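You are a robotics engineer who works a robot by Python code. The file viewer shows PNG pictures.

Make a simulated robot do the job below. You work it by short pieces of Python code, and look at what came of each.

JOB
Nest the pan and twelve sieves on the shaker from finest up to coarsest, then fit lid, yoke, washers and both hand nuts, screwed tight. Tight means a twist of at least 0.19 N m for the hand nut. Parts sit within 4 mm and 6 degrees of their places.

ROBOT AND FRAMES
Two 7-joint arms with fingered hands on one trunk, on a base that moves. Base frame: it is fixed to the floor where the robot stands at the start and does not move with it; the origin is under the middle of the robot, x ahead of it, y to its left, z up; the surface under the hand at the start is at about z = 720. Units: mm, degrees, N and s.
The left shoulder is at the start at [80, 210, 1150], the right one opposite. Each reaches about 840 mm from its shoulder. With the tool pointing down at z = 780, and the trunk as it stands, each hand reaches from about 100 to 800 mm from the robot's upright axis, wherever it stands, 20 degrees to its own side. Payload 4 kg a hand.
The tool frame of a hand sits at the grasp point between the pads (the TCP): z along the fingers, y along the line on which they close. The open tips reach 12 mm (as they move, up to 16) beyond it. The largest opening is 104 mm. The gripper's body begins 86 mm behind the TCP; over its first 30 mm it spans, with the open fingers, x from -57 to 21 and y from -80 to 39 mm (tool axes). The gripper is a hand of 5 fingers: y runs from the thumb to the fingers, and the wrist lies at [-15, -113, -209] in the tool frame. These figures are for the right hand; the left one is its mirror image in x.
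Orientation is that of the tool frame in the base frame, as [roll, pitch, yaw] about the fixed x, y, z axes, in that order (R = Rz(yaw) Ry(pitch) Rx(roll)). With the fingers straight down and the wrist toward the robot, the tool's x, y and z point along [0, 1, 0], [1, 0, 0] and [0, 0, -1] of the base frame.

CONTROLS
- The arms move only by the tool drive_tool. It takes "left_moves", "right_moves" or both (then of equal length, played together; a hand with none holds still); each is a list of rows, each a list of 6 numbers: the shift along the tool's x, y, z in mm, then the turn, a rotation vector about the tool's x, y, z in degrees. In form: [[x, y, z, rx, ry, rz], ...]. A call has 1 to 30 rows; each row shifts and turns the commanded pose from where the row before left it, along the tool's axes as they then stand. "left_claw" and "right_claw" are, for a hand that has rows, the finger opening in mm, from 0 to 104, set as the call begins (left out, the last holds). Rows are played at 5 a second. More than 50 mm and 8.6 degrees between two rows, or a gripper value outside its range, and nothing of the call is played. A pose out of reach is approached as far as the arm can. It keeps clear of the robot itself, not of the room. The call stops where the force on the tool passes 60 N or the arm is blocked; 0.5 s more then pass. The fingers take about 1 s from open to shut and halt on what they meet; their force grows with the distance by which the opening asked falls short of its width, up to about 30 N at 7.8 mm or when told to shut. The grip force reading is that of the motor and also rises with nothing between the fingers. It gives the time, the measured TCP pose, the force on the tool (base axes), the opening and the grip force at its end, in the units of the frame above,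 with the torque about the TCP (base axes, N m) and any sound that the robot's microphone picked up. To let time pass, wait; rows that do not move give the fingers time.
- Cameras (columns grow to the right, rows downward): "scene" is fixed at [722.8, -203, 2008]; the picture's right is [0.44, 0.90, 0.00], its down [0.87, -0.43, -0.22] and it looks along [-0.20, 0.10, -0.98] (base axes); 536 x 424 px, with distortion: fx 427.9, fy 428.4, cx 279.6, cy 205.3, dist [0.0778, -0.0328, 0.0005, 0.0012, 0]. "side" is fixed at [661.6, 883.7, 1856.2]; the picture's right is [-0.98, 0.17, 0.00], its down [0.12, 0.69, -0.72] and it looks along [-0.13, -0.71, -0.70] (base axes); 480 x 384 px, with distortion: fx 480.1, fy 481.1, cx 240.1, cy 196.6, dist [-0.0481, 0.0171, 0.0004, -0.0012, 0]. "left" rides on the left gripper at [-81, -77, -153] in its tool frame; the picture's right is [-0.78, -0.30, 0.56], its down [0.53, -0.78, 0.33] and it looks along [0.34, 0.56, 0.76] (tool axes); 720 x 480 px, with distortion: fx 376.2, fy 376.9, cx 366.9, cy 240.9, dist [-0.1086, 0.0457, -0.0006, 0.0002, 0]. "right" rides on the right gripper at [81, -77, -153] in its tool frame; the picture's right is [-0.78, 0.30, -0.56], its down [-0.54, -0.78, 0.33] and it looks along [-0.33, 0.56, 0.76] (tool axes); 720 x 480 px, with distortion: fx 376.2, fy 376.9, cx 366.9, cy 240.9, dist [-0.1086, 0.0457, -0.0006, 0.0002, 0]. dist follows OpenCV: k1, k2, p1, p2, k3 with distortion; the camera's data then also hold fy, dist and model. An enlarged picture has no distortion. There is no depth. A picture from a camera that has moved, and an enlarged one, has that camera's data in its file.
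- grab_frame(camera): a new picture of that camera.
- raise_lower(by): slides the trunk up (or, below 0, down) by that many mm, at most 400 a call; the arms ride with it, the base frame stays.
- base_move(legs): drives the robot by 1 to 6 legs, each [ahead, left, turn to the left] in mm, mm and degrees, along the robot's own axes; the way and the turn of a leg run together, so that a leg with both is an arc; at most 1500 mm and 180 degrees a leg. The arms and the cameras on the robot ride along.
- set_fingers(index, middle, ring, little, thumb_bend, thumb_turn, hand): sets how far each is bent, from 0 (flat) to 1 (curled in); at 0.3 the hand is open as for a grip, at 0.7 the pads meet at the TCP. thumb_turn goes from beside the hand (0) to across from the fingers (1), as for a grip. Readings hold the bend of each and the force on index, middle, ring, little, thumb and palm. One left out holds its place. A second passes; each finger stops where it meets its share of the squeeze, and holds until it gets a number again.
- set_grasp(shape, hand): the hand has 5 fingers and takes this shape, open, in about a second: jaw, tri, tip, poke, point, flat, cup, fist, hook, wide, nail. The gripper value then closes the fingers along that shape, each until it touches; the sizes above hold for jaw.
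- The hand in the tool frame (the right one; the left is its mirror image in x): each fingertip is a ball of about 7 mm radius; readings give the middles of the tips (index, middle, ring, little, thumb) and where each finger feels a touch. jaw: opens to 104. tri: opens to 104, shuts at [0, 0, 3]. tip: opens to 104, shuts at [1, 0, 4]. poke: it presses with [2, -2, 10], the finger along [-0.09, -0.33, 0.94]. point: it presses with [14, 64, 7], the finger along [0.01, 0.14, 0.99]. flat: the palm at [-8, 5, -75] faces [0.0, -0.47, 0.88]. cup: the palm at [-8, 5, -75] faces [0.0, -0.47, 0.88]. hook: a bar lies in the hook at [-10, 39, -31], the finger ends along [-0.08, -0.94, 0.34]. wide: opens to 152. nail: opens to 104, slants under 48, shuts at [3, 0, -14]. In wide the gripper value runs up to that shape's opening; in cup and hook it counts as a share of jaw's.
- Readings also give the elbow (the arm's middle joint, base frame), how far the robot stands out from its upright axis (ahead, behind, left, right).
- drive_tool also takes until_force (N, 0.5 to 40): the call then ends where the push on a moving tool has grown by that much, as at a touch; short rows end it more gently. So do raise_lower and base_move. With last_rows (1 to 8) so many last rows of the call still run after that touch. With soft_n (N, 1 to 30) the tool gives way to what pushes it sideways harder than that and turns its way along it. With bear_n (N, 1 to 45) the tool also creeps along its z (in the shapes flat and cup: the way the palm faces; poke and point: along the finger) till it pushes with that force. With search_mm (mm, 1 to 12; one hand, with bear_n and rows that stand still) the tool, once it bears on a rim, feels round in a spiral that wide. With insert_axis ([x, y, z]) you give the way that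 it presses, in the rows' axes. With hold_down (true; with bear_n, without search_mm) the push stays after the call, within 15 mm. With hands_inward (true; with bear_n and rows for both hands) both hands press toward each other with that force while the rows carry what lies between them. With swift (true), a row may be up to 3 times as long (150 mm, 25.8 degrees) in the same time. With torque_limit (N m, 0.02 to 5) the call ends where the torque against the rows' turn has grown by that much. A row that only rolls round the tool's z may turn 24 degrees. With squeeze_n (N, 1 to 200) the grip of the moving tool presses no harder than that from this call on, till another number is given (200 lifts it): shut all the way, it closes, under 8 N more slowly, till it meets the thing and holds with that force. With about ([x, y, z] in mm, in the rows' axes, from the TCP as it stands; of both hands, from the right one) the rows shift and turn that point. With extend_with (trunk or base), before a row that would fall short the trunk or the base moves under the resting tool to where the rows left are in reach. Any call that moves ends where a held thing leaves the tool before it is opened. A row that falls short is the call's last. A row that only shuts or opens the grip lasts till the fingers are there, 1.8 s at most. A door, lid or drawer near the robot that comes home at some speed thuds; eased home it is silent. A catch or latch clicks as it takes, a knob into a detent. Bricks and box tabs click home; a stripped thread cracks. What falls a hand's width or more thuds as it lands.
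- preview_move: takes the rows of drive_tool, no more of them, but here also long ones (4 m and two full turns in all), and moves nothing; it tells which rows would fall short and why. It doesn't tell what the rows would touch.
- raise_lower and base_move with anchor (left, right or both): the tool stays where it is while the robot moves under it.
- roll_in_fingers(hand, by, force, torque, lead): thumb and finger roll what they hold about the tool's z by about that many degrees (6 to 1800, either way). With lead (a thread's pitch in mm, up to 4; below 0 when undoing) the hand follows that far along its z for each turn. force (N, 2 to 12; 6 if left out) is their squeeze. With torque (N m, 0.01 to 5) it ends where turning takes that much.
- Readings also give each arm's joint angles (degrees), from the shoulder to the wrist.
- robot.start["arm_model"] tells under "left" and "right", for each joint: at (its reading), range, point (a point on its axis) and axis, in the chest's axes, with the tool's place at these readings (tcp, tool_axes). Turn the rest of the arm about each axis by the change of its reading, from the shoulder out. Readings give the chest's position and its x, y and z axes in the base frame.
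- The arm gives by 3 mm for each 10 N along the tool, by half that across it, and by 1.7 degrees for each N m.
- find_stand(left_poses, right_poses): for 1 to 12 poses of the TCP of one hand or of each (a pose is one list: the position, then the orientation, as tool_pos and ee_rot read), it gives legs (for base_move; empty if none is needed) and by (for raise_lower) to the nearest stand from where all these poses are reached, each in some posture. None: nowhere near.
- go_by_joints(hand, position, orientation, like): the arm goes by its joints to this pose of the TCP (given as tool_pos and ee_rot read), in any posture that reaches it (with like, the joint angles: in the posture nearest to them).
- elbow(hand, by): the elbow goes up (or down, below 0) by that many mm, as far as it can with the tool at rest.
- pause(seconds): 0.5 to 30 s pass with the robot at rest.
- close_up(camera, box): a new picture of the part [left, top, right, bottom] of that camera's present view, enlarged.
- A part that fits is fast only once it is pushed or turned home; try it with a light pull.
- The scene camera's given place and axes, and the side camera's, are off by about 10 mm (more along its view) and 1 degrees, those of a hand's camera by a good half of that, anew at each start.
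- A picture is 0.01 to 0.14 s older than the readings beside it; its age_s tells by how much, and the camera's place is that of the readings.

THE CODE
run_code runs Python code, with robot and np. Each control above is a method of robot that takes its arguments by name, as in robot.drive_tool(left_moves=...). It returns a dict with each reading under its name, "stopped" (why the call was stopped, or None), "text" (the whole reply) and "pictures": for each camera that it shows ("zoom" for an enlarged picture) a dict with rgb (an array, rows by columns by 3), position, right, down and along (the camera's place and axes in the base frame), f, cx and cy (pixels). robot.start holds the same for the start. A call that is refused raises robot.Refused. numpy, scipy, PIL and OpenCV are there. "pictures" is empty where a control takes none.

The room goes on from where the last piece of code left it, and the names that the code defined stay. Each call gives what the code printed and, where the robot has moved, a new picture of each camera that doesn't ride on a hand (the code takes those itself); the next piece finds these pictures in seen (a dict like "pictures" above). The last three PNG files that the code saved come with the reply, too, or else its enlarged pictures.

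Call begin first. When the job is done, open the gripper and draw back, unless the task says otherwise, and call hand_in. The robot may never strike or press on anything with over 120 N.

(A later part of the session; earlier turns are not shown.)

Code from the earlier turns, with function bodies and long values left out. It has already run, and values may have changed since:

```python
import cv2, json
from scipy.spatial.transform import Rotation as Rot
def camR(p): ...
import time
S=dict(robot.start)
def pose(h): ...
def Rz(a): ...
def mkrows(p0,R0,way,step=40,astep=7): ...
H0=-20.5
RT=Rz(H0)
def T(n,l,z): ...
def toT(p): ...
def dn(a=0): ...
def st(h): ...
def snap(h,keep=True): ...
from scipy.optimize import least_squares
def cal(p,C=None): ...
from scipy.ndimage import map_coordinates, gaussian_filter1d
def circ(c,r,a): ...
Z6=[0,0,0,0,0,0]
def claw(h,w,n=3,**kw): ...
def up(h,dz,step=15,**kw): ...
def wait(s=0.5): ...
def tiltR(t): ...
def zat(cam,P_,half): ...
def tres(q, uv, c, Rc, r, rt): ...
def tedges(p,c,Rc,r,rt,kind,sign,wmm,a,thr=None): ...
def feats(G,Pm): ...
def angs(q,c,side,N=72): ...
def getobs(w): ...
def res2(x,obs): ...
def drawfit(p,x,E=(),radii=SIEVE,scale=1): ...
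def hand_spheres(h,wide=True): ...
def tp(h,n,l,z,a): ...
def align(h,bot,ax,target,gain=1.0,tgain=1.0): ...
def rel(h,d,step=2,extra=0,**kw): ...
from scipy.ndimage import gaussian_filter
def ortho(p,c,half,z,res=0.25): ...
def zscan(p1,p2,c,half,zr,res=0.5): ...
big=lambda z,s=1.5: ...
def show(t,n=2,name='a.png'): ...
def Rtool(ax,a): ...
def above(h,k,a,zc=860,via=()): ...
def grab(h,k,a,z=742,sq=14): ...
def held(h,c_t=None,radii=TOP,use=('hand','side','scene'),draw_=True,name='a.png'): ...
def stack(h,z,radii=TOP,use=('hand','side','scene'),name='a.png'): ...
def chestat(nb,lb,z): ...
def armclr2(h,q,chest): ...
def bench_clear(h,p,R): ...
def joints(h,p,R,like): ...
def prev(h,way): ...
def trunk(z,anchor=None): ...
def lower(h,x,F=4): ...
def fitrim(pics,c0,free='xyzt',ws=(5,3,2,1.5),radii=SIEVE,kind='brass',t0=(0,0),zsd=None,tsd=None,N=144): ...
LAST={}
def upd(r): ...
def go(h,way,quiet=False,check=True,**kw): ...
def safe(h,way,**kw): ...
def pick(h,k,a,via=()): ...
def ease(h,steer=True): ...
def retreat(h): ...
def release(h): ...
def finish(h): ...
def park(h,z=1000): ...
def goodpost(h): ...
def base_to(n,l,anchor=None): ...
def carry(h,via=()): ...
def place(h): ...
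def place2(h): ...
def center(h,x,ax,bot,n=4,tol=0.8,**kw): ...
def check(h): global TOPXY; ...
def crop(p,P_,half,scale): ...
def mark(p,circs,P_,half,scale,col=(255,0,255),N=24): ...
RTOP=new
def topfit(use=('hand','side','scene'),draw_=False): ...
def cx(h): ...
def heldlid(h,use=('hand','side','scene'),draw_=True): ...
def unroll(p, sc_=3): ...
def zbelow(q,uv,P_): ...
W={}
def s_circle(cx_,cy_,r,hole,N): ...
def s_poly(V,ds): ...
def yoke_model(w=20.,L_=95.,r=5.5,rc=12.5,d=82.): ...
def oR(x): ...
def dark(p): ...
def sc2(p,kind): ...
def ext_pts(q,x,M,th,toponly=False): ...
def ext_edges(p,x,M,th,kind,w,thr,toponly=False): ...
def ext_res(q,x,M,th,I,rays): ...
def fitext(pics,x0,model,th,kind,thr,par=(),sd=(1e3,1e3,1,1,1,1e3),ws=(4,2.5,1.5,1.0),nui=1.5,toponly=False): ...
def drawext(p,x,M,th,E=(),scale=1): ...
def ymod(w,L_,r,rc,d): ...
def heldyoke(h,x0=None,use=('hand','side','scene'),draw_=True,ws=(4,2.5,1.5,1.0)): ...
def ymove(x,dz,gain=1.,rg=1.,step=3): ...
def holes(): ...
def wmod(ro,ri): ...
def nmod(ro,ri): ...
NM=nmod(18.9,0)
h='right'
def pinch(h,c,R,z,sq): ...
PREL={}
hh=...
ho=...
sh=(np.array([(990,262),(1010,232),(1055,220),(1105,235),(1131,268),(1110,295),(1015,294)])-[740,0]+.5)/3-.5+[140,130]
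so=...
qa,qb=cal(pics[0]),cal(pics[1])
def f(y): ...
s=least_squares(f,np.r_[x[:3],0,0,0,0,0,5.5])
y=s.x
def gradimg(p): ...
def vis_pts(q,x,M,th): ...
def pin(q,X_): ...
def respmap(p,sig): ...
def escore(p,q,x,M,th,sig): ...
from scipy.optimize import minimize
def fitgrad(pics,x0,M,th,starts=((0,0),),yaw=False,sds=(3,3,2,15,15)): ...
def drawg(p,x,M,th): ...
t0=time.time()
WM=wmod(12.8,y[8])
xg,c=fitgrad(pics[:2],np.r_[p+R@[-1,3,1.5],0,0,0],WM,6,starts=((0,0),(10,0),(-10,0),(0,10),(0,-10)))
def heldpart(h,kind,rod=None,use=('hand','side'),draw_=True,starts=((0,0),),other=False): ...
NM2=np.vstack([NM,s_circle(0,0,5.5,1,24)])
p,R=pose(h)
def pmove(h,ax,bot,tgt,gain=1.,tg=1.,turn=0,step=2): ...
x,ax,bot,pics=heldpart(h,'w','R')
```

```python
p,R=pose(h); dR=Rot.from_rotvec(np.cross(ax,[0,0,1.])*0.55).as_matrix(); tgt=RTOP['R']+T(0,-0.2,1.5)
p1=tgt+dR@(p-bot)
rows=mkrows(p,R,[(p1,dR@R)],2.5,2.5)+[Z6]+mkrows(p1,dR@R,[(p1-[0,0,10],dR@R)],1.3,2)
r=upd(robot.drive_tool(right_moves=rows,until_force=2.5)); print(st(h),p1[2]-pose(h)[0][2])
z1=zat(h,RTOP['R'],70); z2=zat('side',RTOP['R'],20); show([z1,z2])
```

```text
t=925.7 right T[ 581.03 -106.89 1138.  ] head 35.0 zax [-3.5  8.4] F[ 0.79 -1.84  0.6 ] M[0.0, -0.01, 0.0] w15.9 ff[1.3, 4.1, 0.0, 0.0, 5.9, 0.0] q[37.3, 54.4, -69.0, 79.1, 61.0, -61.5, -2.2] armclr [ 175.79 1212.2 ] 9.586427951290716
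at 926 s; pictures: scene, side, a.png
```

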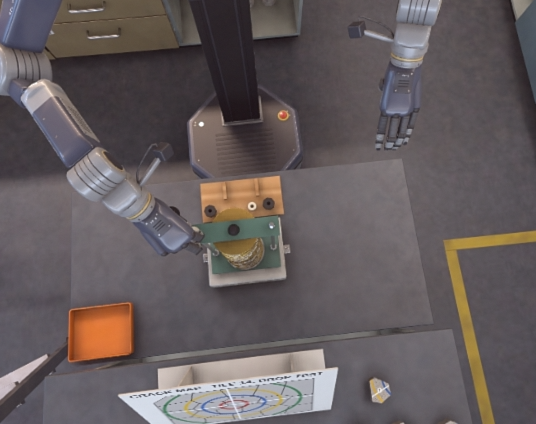

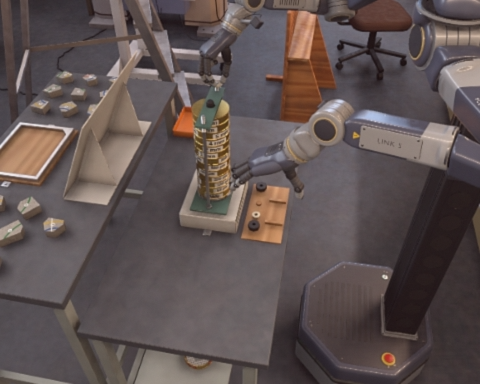

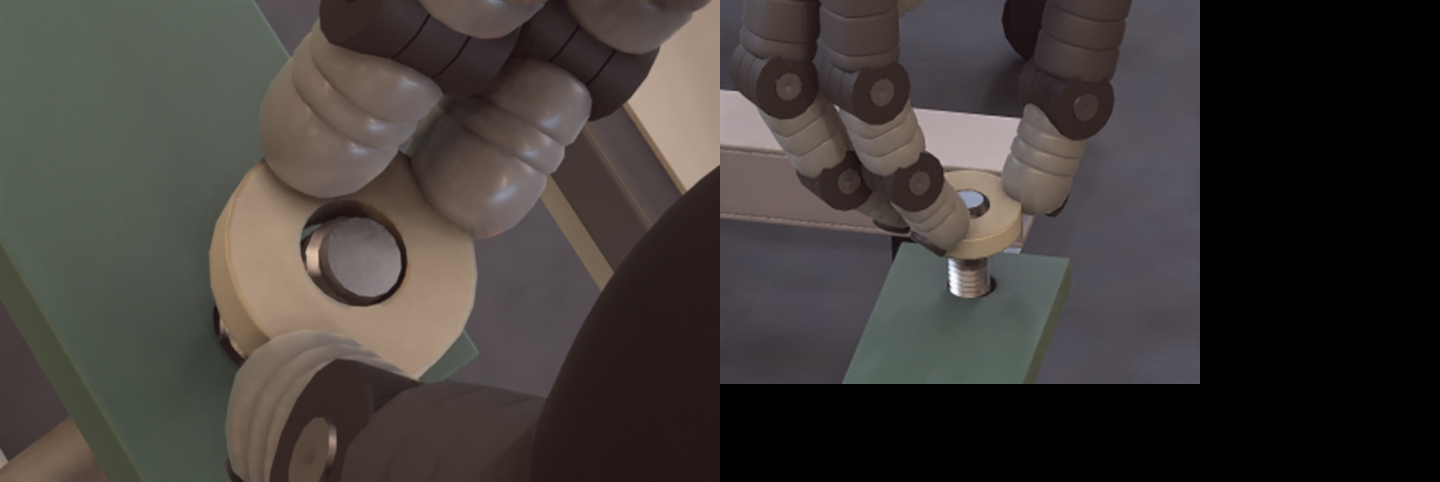

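```python
rel(h,[0,0,-10],step=1.2,until_force=2.5); print(st(h))
claw(h,40,n=4); p,R=pose(h)
go(h,[(p+[0,0,40],R)],step=8,wide=False,minclr=None,quiet=True); go(h,[(T(470,-150,1180),dn(10))],step=22,wide=False,minclr=None)
def seat(rod,kind,z,hh=None):
    M,th={'w':(WM,6),'n':(NM2,14)}[kind]; c=np.r_[RTOP[rod][:2],z]
    pics=[zat('side',c,20),zat('scene',c,24)]+([zat(hh,c,60)] if hh else [])
    x,cst=fitgrad(pics,np.r_[c,0,0,0],M,th); print(rod,toT(x[:3]-RTOP[rod]*[1,1,0]),x[3:6],cst); show([drawg(q,x,M,th) for q in pics],3); return x
xw=seat('R','w',1121.3,h)
```

```text
t=927.9 right T[ 582.47 -108.17 1128.5 ] head 35.0 zax [-3.5  8.5] F[-0.32 -0.01 -0.5 ] M[-0.01, 0.01, 0.03] w15.5 ff[1.2, 4.4, 0.1, 0.1, 5.3, 0.0] q[37.3, 53.3, -69.3, 78.1, 60.7, -60.4, -3.3] armclr [ 166.85 1207.82]
t=934.1 right T[ 469.07 -148.96 1181.1 ] head 10.3 zax [0.3 0.6] F[0.4  0.36 0.4 ] M[-0.04, 0.0, 0.01] w38.5 ff[0.1, 0.1, 0.1, 0.0, 0.0, 0.0] q[51.7, 48.2, -79.2, 116.6, 29.8, -85.8, 38.1] armclr [ 282.1  1190.47]
R [   0.24   -0.66 1120.24] [-0.19 -1.    0.  ] -3.0128258598299373
at 934 s; pictures: scene, side, a.png
```

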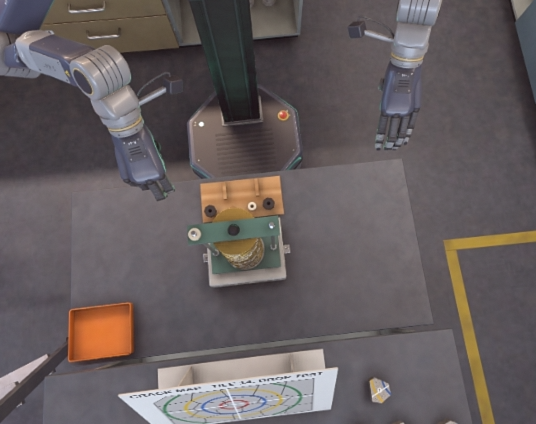

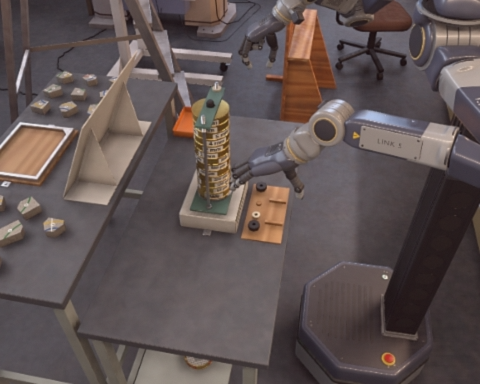

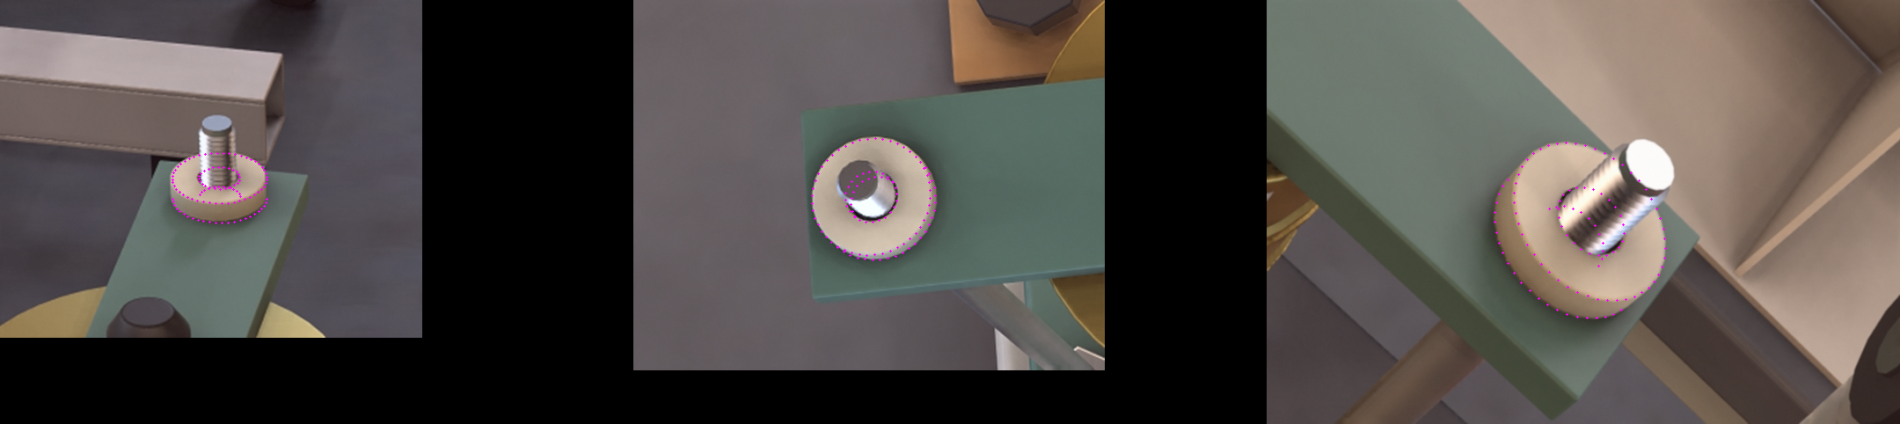

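```python
safe('right',[(T(440,-330,1150),dn(10))],step=30,wide=False)
trunk(1390)
h='left'; upd(robot.set_grasp(shape='tri',hand=h)); claw(h,37,n=4,squeeze_n=6); print(S['left_fingertips'])
R=dn(-55); p=np.r_[W['wL'][:2],800]
way=[(T(430,100,900),dn(-35)),(p+[0,0,30],R),(p,R)]
pl=toT(RTOP['L'])
print(prev(h,way+[(p-[0,0,60],R),(p,R),(T(440,70,1000),dn(-40)),(T(470,90,1170),dn(-35)),(T(pl[0],pl[1],1160),dn(-35)),(T(pl[0],pl[1],1125),dn(-35))]))
safe(h,way,step=25,wide=False)
go(h,[(p-[0,0,30],R)],step=8,wide=False,until_force=4)
v=zat(h,W['wL'][:3],70); x,n,E=fitext([v],W['wL'],lambda:WM,6,'white',4,sd=(1e3,1e3,.1,.05,.05,.01),ws=(3,2,1)); print(toT(x[:3]-W['wL'][:3]),n,toT(pose(h)[0]-x[:3]))
show([drawext(v,x,WM,6),snap(h,False),zat('scene',W['wL'][:3],45)],3)
```

```text
t=936.6 right T[ 440.25 -330.87 1150.8 ] head 9.8 zax [-0.2 -0.1] F[-0.11  0.28  0.1 ] M[0.0, 0.04, 0.03] w38.5 ff[0.0, 0.1, 0.0, 0.0, 0.0, 0.0] q[91.7, 48.0, -85.2, 113.4, 48.9, -72.1, 3.7] armclr [ 360.36 1191.58]
chest [   8.12  -14.58 1390.8 ]
[[-8.9, 25.0, 4.7], [7.7, 26.8, 4.6], [25.6, -7.7, -54.7], [36.9, -8.6, -61.8], [-0.3, -25.6, 3.5]]
every row is in reach
t=947.3 left T[447.3    6.35 800.7 ] head -54.9 zax [0.2 0. ] F[ 1.13 -0.75  0.5 ] M[0.01, -0.02, 0.02] w35.4 ff[0.1, 0.0, 0.0, 0.0, 0.1, 0.0] q[30.7, 42.8, -112.7, 61.5, 52.1, -17.2, -2.8] armclr [132.63 948.58]
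t=949.5 left T[443.56   7.51 770.3 ] head -55.0 zax [-0.2 -0. ] F[-0.37 -0.14  0.5 ] M[-0.01, 0.0, -0.01] w35.4 ff[0.0, 0.0, 0.0, 0.1, 0.0, 0.0] q[25.1, 42.7, -115.9, 53.6, 61.5, -10.7, -7.0] armclr [134.08 918.64]
[-0.5   0.51  0.02] 67 [-0.65  0.16 29.48]
at 950 s; pictures: scene, side, a.png
```

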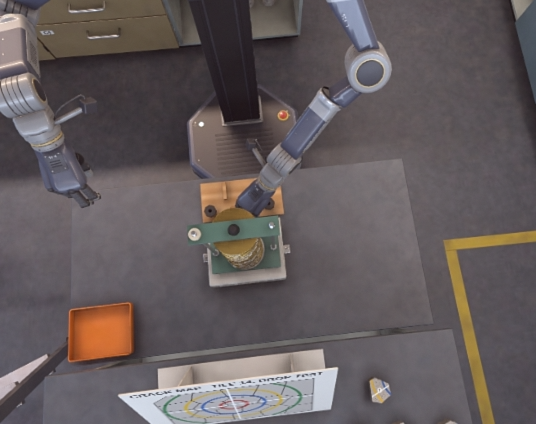

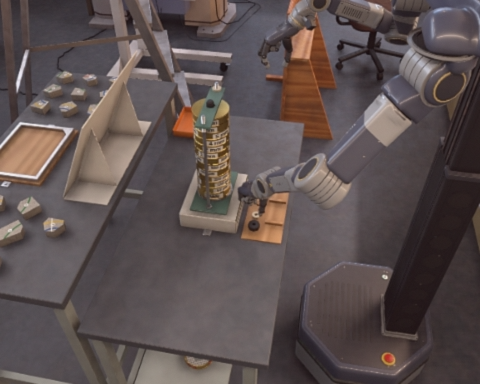

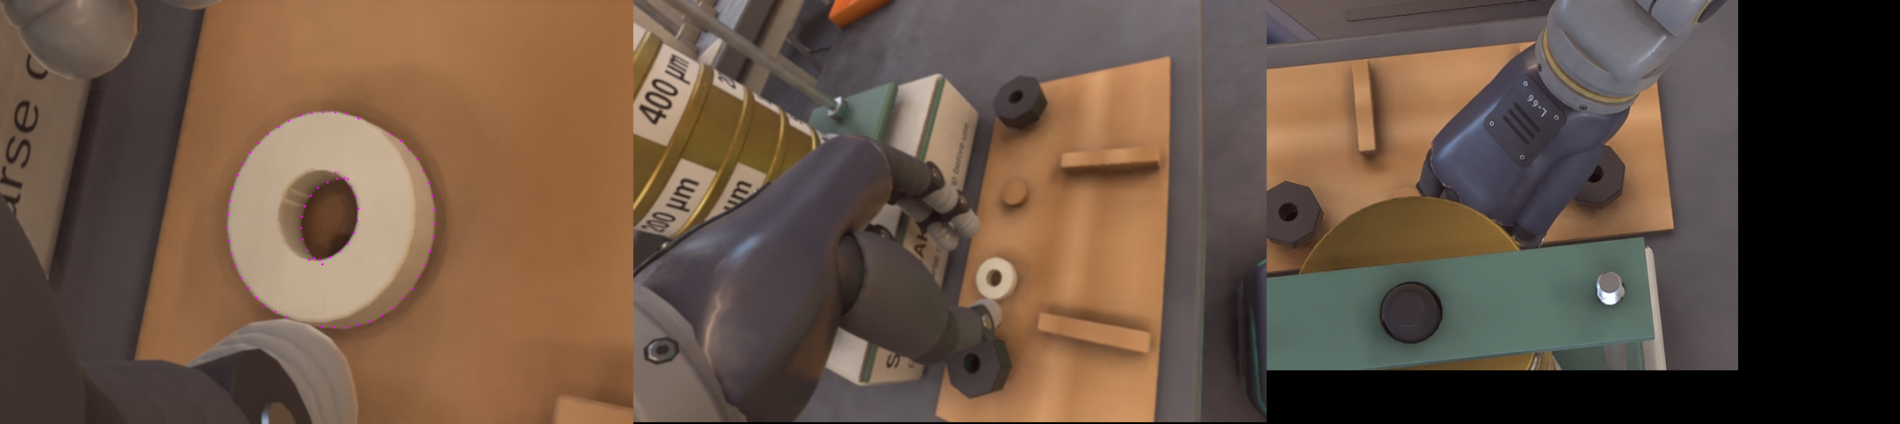

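```python
pinch(h,0.5*(x[:3]+W['wL'][:3]),R,740.3,5)
z1=zat(h,pose(h)[0],70); p,R=pose(h)
def handfit(z1,p,R,ct):
    x,c=fitgrad([z1],np.r_[p+R@ct,0,0,0],WM,6,sds=(3,3,0.3,15,15)); print('tool',R.T@(x[:3]-p),np.degrees(R.T@oR(x)[:,2])[:2],c); return x
wait(3); z2=zat(h,pose(h)[0],70); p2,R2=pose(h); print(S['left_finger forces'],S['left_gripper_width'],S.get('left_touch'))
xa=handfit(z1,p,R,np.array([0,1,-0.5])); xb=handfit(z2,p2,R2,np.array([0,1,-0.5]))
show([drawg(z1,xa,WM,6),drawg(z2,xb,WM,6)])
```

```text
err [1.36 0.08 1.4 ]
[5.38 0.19 0.7 ]
t=957.7 left T[447.61   8.39 738.5 ] head -55.1 zax [ 0.3 -0. ] F[-0.61 -0.65  2.2 ] M[-0.02, -0.12, 0.03] w15.7 ff[3.4, 2.4, 0.0, 2.0, 5.6, 0.1] q[10.6, 48.5, -134.4, 43.1, 75.5, 4.6, 5.9] armclr [130.91 886.15] [[-7.5, 9.3, 3.5], [5.9, 5.0, 4.3], None, [47.7, 14.3, -40.9], [-0.7, -14.3, 2.6]] [[-8.0, 13.9, 3.6], [8.6, 9.2, 3.5], [25.4, -5.8, -63.8], [36.6, -6.3, -69.6], [0.4, -20.2, 3.9]]
[2.6, 1.5, 0.0, 0.0, 4.2, 0.0] 14.9
[2.4, 1.7, 0.0, 0.0, 3.6, 0.0] 15.0 [[-6.3, 8.7, 4.0], [6.3, 4.8, 3.6], None, None, [-0.4, -13.8, 3.2]]
tool [-1.15  1.8  -0.55] [3.39 9.4 ] -0.23404344545643616
tool [-1.76 -0.41 -0.48] [-1.6  -0.77] -0.3457678511215787
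at 964 s; pictures: scene, side, a.png
```

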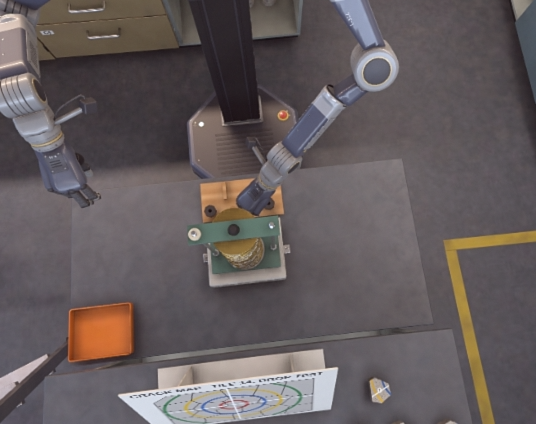

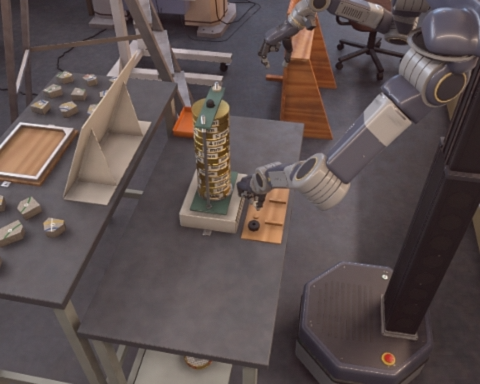

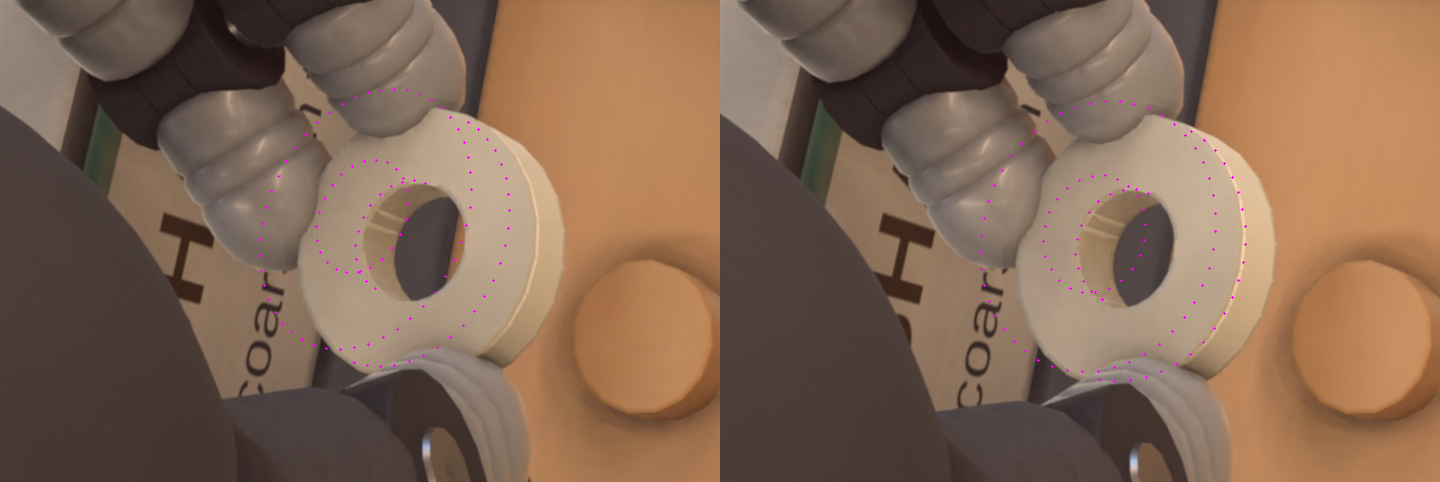

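```python
xb=handfit(z2,p2,R2,np.array([-3.2,-3.8,-0.3])); PREL[h]=[R2.T@(xb[:3]-p2),R2.T@oR(xb)]
Rf=dn(-35); pf=RTOP['L']+[0,0,22]-Rf@PREL[h][0]
safe(h,[(T(435,30,870),dn(-50)),(T(440,70,1000),dn(-40)),(T(480,80,1172),Rf),(pf+[0,0,8],Rf),(pf,Rf)],step=25,wide=False,minclr=None)
x,ax,bot,pics=heldpart(h,'w','L'); print(S['left_finger forces'],S.get('left_touch'))
```

```text
tool [-4.   -3.09 -0.08] [4.11 2.02] -0.9858588735722967
t=970.2 left T[ 588.61   59.29 1159.6 ] head -35.3 zax [-0.1  0.1] F[-0.32 -0.87  0.5 ] M[0.01, 0.03, 0.03] w15.3 ff[2.4, 1.6, 0.1, 0.0, 3.8, 0.0] q[32.2, 74.8, -76.4, 83.5, 64.8, -65.0, 13.3] armclr [ 193.38 1244.64]
part tool [-3.73 -3.53 -0.47] axis T [ 2.43 -0.2 ] yaw 19.7 cost -1.45 nui [ 0.03  0.53 -0.3 ] ('bot-rod', array([-0.86, -0.53, 16.51]))
[2.4, 1.6, 0.1, 0.0, 3.8, 0.0] [[-7.2, 8.8, 3.7], [6.4, 4.9, 3.5], None, None, [-0.9, -13.9, 2.8]]
at 970 s; pictures: scene, side, a.png
```

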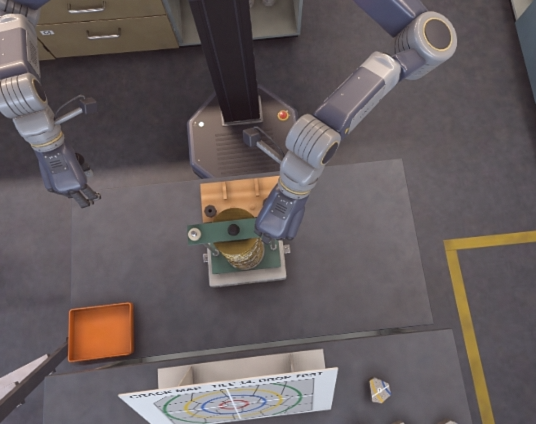

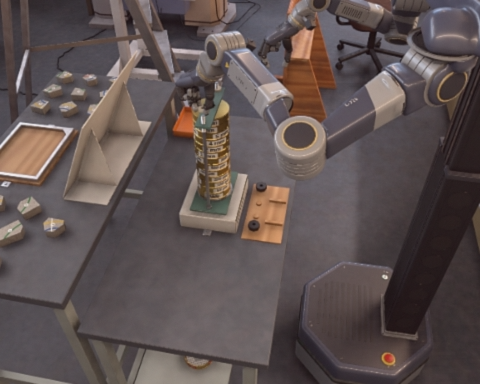

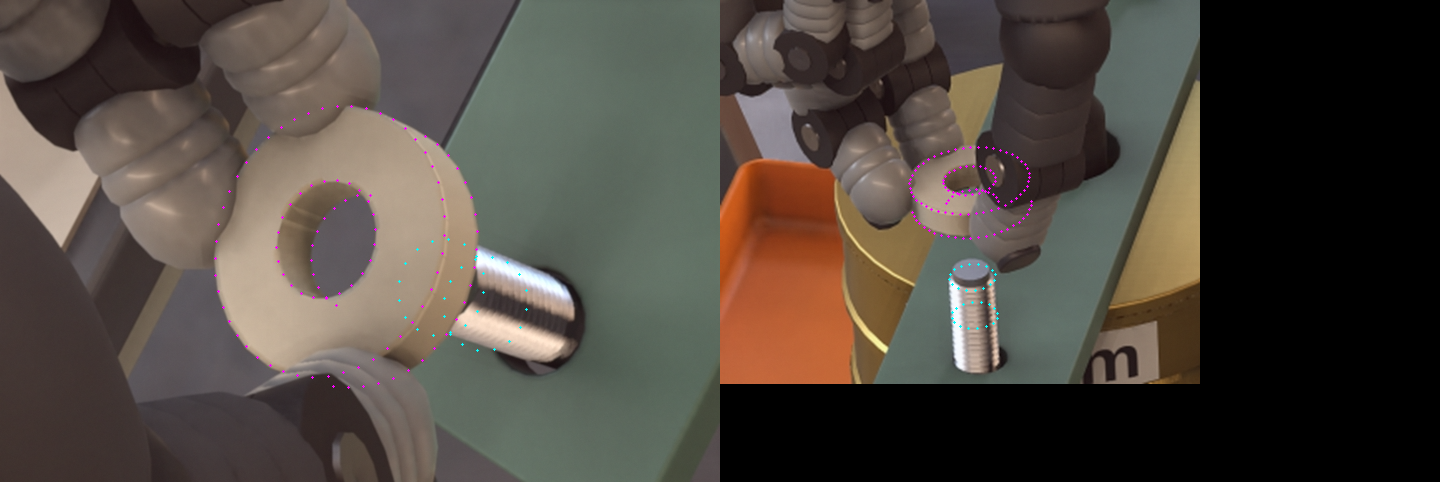

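```python
pmove(h,ax,bot,RTOP['L']+T(0,-0.3,3),tg=0.6)
x,ax,bot,pics=heldpart(h,'w','L')
d=(RTOP['L']+T(0,-0.3,0)-bot)
if np.linalg.norm(d[:2])>1.0:
    pmove(h,ax,bot,RTOP['L']+T(0,-0.3,1.5),gain=0.8,tg=0,step=0.6); x,ax,bot,pics=heldpart(h,'w','L'); d=(RTOP['L']+T(0,-0.3,0)-bot)
if np.linalg.norm(d[:2])<1.3:
    z0=pose(h)[0][2]; rel(h,[0,0,d[2]-9],step=1.0,until_force=2); print(st(h),z0-pose(h)[0][2])
    show([zat(h,RTOP['L'],70),zat('side',RTOP['L'],20)],2,'b.png')
```

```text
part tool [-4.26 -2.3  -0.34] axis T [ 0.24 -0.39] yaw 19.7 cost -1.44 nui [-0.5   0.39 -0.69] ('bot-rod', array([ 0.71, -0.56,  3.17]))
t=975.7 left T[ 589.83   60.6  1133.9 ] head -35.3 zax [ 1.3 -0.2] F[-0.19 -1.78  0.5 ] M[-0.01, -0.02, 0.01] w15.3 ff[2.3, 1.4, 0.1, 0.1, 3.9, 0.0] q[33.1, 72.2, -79.1, 83.7, 61.7, -61.1, 13.4] armclr [ 169.6  1230.36] 12.599999999999909
at 976 s; pictures: scene, side, a.png, b.png
```

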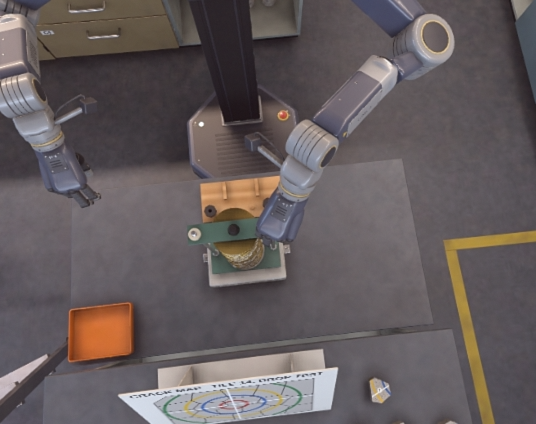

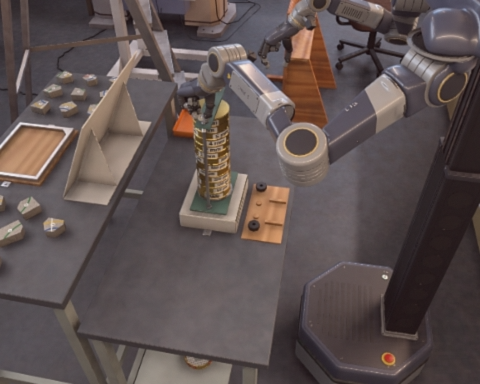

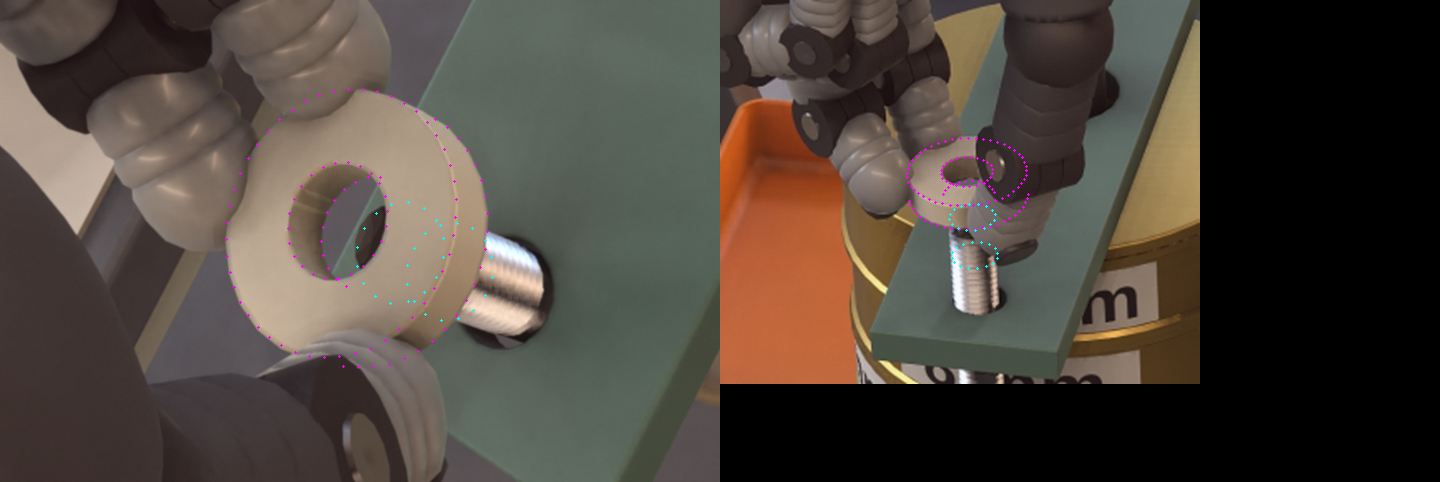

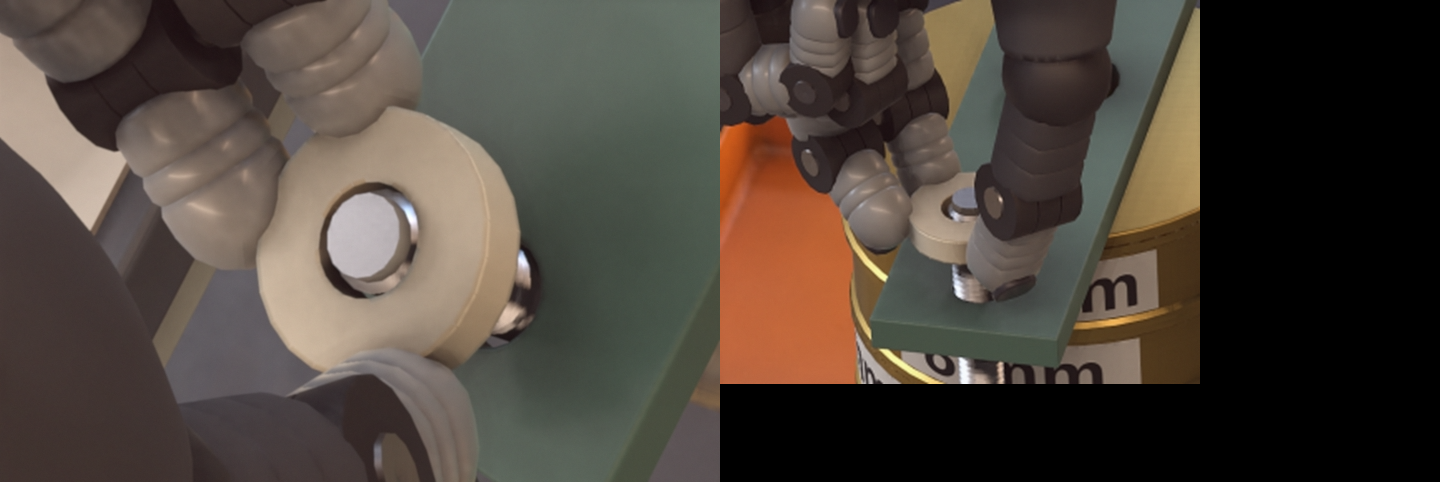

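```python
rel(h,[0,0,-7],step=1.2,until_force=2.5); print(st(h))
claw(h,40,n=4); p,R=pose(h)
go(h,[(p+[0,0,42],R)],step=8,wide=False,minclr=None,quiet=True); go(h,[(T(460,120,1170),dn(-30))],step=22,wide=False,minclr=None)
xw=seat('L','w',1121,h)
```

```text
t=977.4 left T[ 590.15   59.76 1128.2 ] head -35.3 zax [ 1.3 -0.2] F[-1.29 -0.27 -0.1 ] M[0.03, -0.02, 0.0] w15.8 ff[2.1, 1.8, 0.1, 0.0, 4.3, 0.0] q[33.0, 71.3, -79.5, 83.3, 61.0, -60.4, 13.3] armclr [ 162.94 1226.05]
t=984.0 left T[ 459.97  119.24 1168.9 ] head -30.2 zax [-0.   0.1] F[0.36 0.46 0.5 ] M[-0.01, 0.03, -0.01] w40.6 ff[0.0, 0.0, 0.1, 0.0, 0.0, 0.0] q[55.4, 71.8, -80.3, 116.3, 60.6, -73.2, 27.2] armclr [ 284.93 1228.77]
L [  -0.24    0.65 1120.55] [-0.03  0.69  0.  ] -2.7556736210990658
at 984 s; pictures: scene, side, a.png
```

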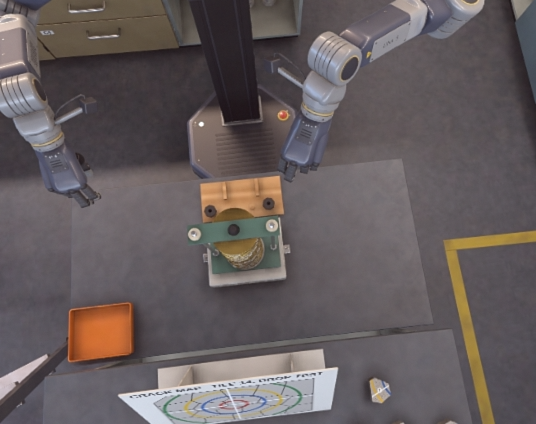

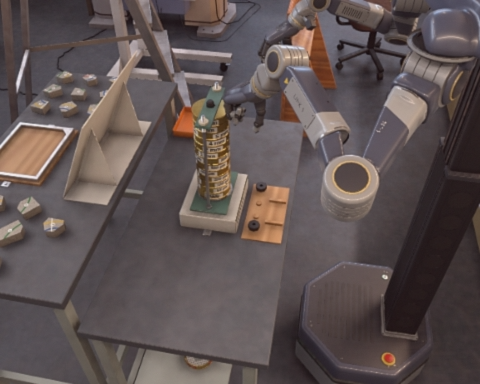

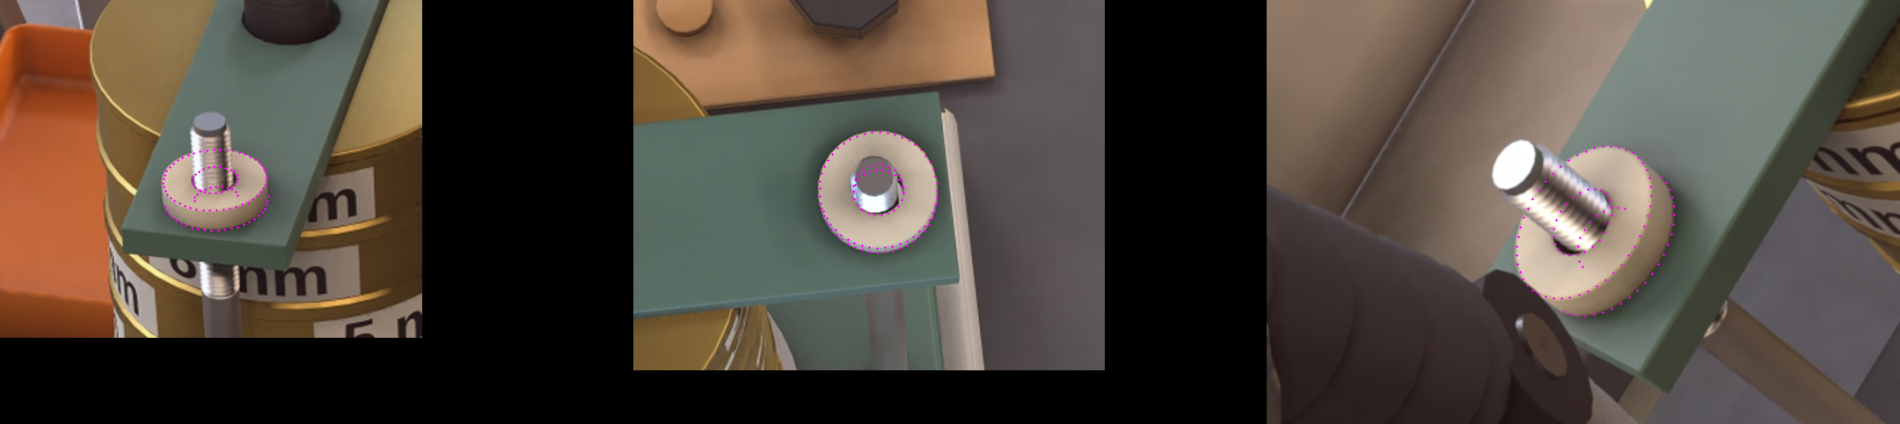

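```python
def pinch(h,c,R,z,sq,tol=1.8):
    p=np.r_[c[:2],z]
    r=go(h,[(p+[0,0,9],R)],step=5,until_force=3,wide=False,quiet=True); assert not r['stopped']
    r=go(h,[(p,R)],step=2,until_force=3,wide=False,quiet=True); assert not r['stopped']
    for i in range(3):
        e=p-pose(h)[0]; print('err',toT(-e))
        if np.linalg.norm(e[:2])<tol and abs(e[2])<2: break
        rel(h,e*0.7,step=1,extra=2,until_force=3); wait(0.8)
    claw(h,0,n=8,squeeze_n=sq); print(st(h),S.get(h+'_touch'),S[h+'_fingertips'])
    up(h,10,step=3,quiet=True); up(h,40,step=10,quiet=True); print(S[h+'_finger forces'],S[h+'_gripper_width'],S[h+'_mean force'])
claw(h,48,n=4)
R=dn(-59); p=np.r_[W['nutL'][:2],800]
way=[(T(430,130,920),dn(-45)),(p+[0,0,30],R),(p,R)]
print(prev(h,way+[(p-[0,0,55],R)]))
safe(h,way,step=25,wide=False)
go(h,[(p-[0,0,25],R)],step=8,wide=False,until_force=4)
v=zat(h,W['nutL'][:3],85); x,c=fitgrad([v],W['nutL'],NM2,14,yaw=True,sds=(3,3,.1,.1,.1)); print(toT(x[:3]-W['nutL'][:3]),x[5],c,toT(pose(h)[0]-x[:3]))
show([drawg(v,x,NM2,14),snap(h,False)],2)
```

```text
every row is in reach
t=990.0 left T[446.37  62.8  797.7 ] head -58.6 zax [ 0.  -0.2] F[ 0.83 -0.22 -0.1 ] M[0.0, 0.01, 0.0] w47.3 ff[0.1, 0.0, 0.1, 0.1, 0.0, 0.1] q[41.1, 44.2, -115.8, 62.1, 78.9, -18.4, -36.7] armclr [148.23 947.32]
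t=991.8 left T[441.92  55.58 775.8 ] head -59.2 zax [0.  0.4] F[ 0.34  1.09 -0.1 ] M[-0.03, -0.01, -0.01] w47.3 ff[0.1, 0.0, 0.0, 0.0, 0.2, 0.0] q[38.3, 41.2, -113.8, 57.0, 82.5, -17.4, -42.9] armclr [147.09 927.07]
[-0.64  1.62 -0.02] -13.918709673263905 -0.9440577591131479 [-1.14 -3.99 26.12]
at 992 s; pictures: scene, side, a.png
```

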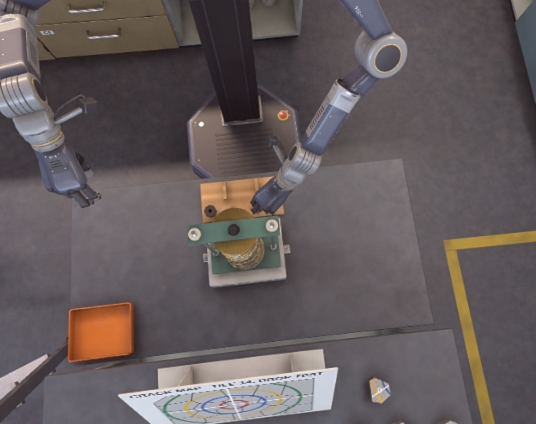

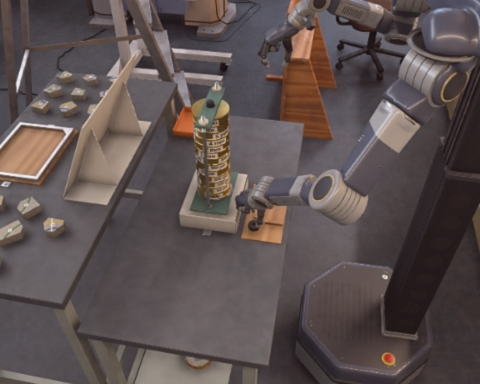

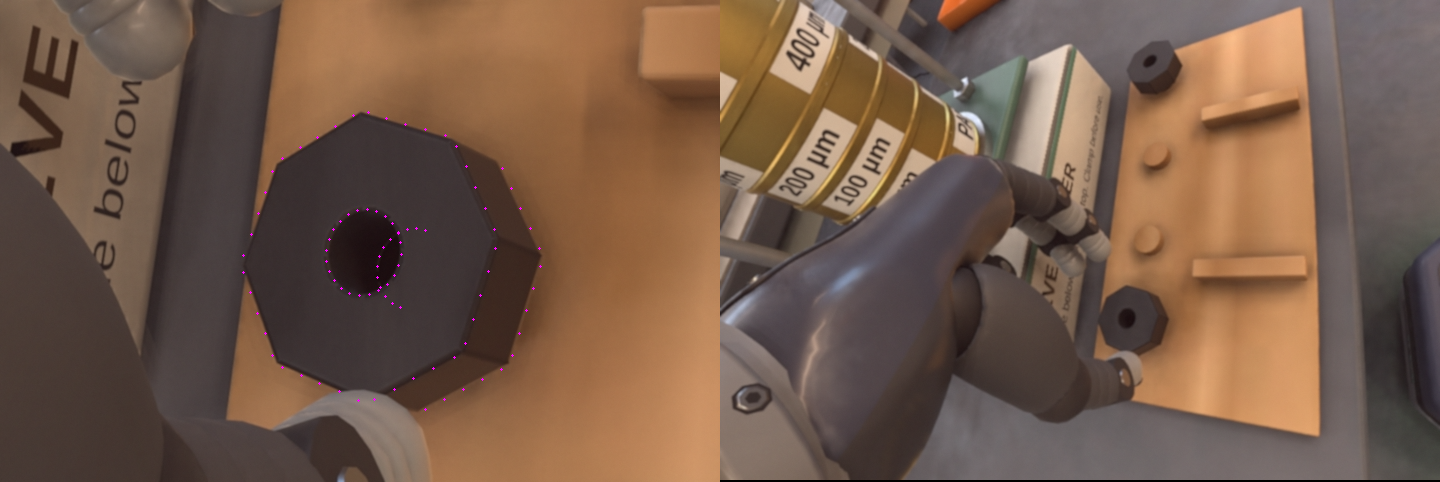

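```python
cN=0.5*(x[:3]+W['nutL'][:3])
pinch(h,cN,R,746.3,12)
p,R=pose(h); tips=np.array(S['left_fingertips']); ct=np.array([0,(0.5*(tips[0,1]+tips[1,1])+tips[4,1])/2+1,-3.4])
PREL[h]=[ct,dn(-59).T@RT@Rz(-14)]
x,ax,bot,pics=heldpart(h,'n',use=('hand',))
```

```text
err [ 1.68 -1.58 -0.7 ]
err [-0.24 -0.16  0.7 ]
t=1000.2 left T[443.14  58.6  746.9 ] head -59.2 zax [ 0.3 -0.2] F[0.91 0.13 0.9 ] M[0.0, 0.01, -0.02] w30.0 ff[5.4, 5.5, 0.0, 0.0, 10.8, 0.0] q[35.5, 34.8, -104.7, 47.5, 92.9, -18.9, -62.8] armclr [148.8  895.82] [[-6.3, 16.9, 4.5], [8.2, 17.2, 3.6], None, None, [-0.4, -17.1, 2.7]] [[-9.1, 21.5, 4.6], [8.0, 22.0, 3.9], [25.2, -4.8, -65.1], [37.0, -6.8, -71.6], [0.3, -22.8, 3.1]]
[5.3, 5.5, 0.1, 0.0, 10.8, 0.0] 29.7 [-0.49, 0.18, -0.09]
part tool [ 0.83 -0.33 -1.52] axis T [ 0.97 -1.91] yaw -13.5 cost -0.91 nui [-0. -0. -0.]
at 1004 s; pictures: scene, side, a.png
```

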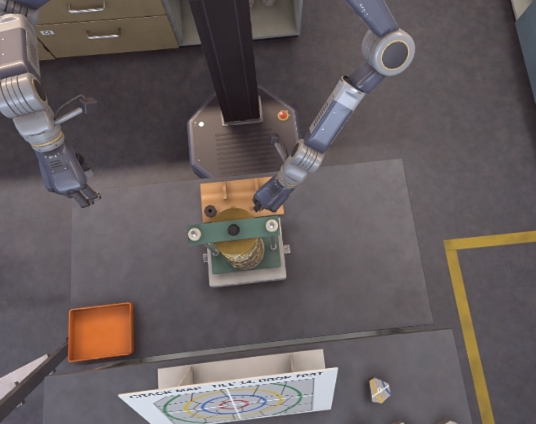

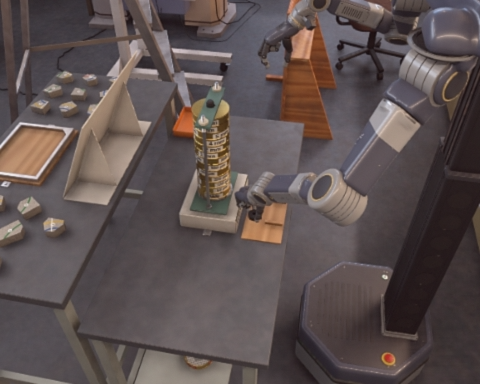

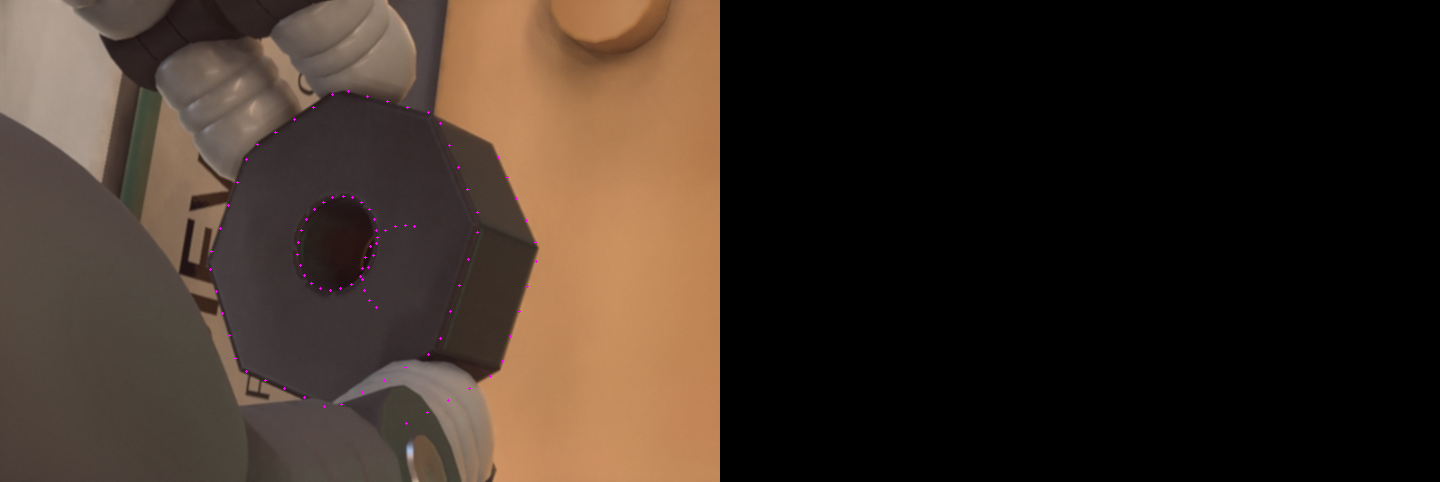

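```python
Rf=dn(-20); pf=RTOP['L']+[0,0,23+15]-Rf@PREL[h][0]
safe(h,[(T(435,70,870),dn(-50)),(T(440,90,1000),dn(-35)),(T(480,90,1185),Rf),(pf+[0,0,8],Rf),(pf,Rf)],step=25,wide=False,minclr=None)
print([l for l in LAST['r']['text'].split('\n') if 'allow' in l])
Ro=dn(35)@Rtool('x',-35)
safe('right',[(T(430,-200,1080),dn(20)@Rtool('x',-15)),(T(440,-140,1075),Ro)],step=25,astep=6,wide=False)
x,ax,bot,pics=heldpart(h,'n','L',other=True)
```

```text
t=1009.6 left T[ 584.19   59.99 1176.2 ] head -19.8 zax [-0.1 -0.1] F[-0.07  0.19 -0.8 ] M[0.03, -0.04, -0.02] w30.2 ff[4.0, 4.3, 0.0, 0.0, 7.9, 0.0] q[28.1, 70.8, -69.2, 87.7, 49.5, -77.0, 31.3] armclr [ 208.64 1221.79]
[]
t=1013.3 right T[ 439.47 -137.18 1075.7 ] head 35.3 zax [26.7 18.7] F[-0.6  -0.12 -0.1 ] M[-0.01, -0.02, -0.01] w38.5 ff[0.0, 0.0, 0.0, 0.1, 0.1, 0.0] q[97.3, 51.7, -127.4, 116.8, 28.3, -10.0, 11.1] armclr [ 289.58 1122.02]
part tool [ 0.38  0.44 -3.11] axis T [-0.77 -3.18] yaw 27.8 cost -2.88 nui [-0.1   0.06  0.39] ('bot-rod', array([ 1.03,  3.02, 17.77]))
at 1013 s; pictures: scene, side, a.png
```

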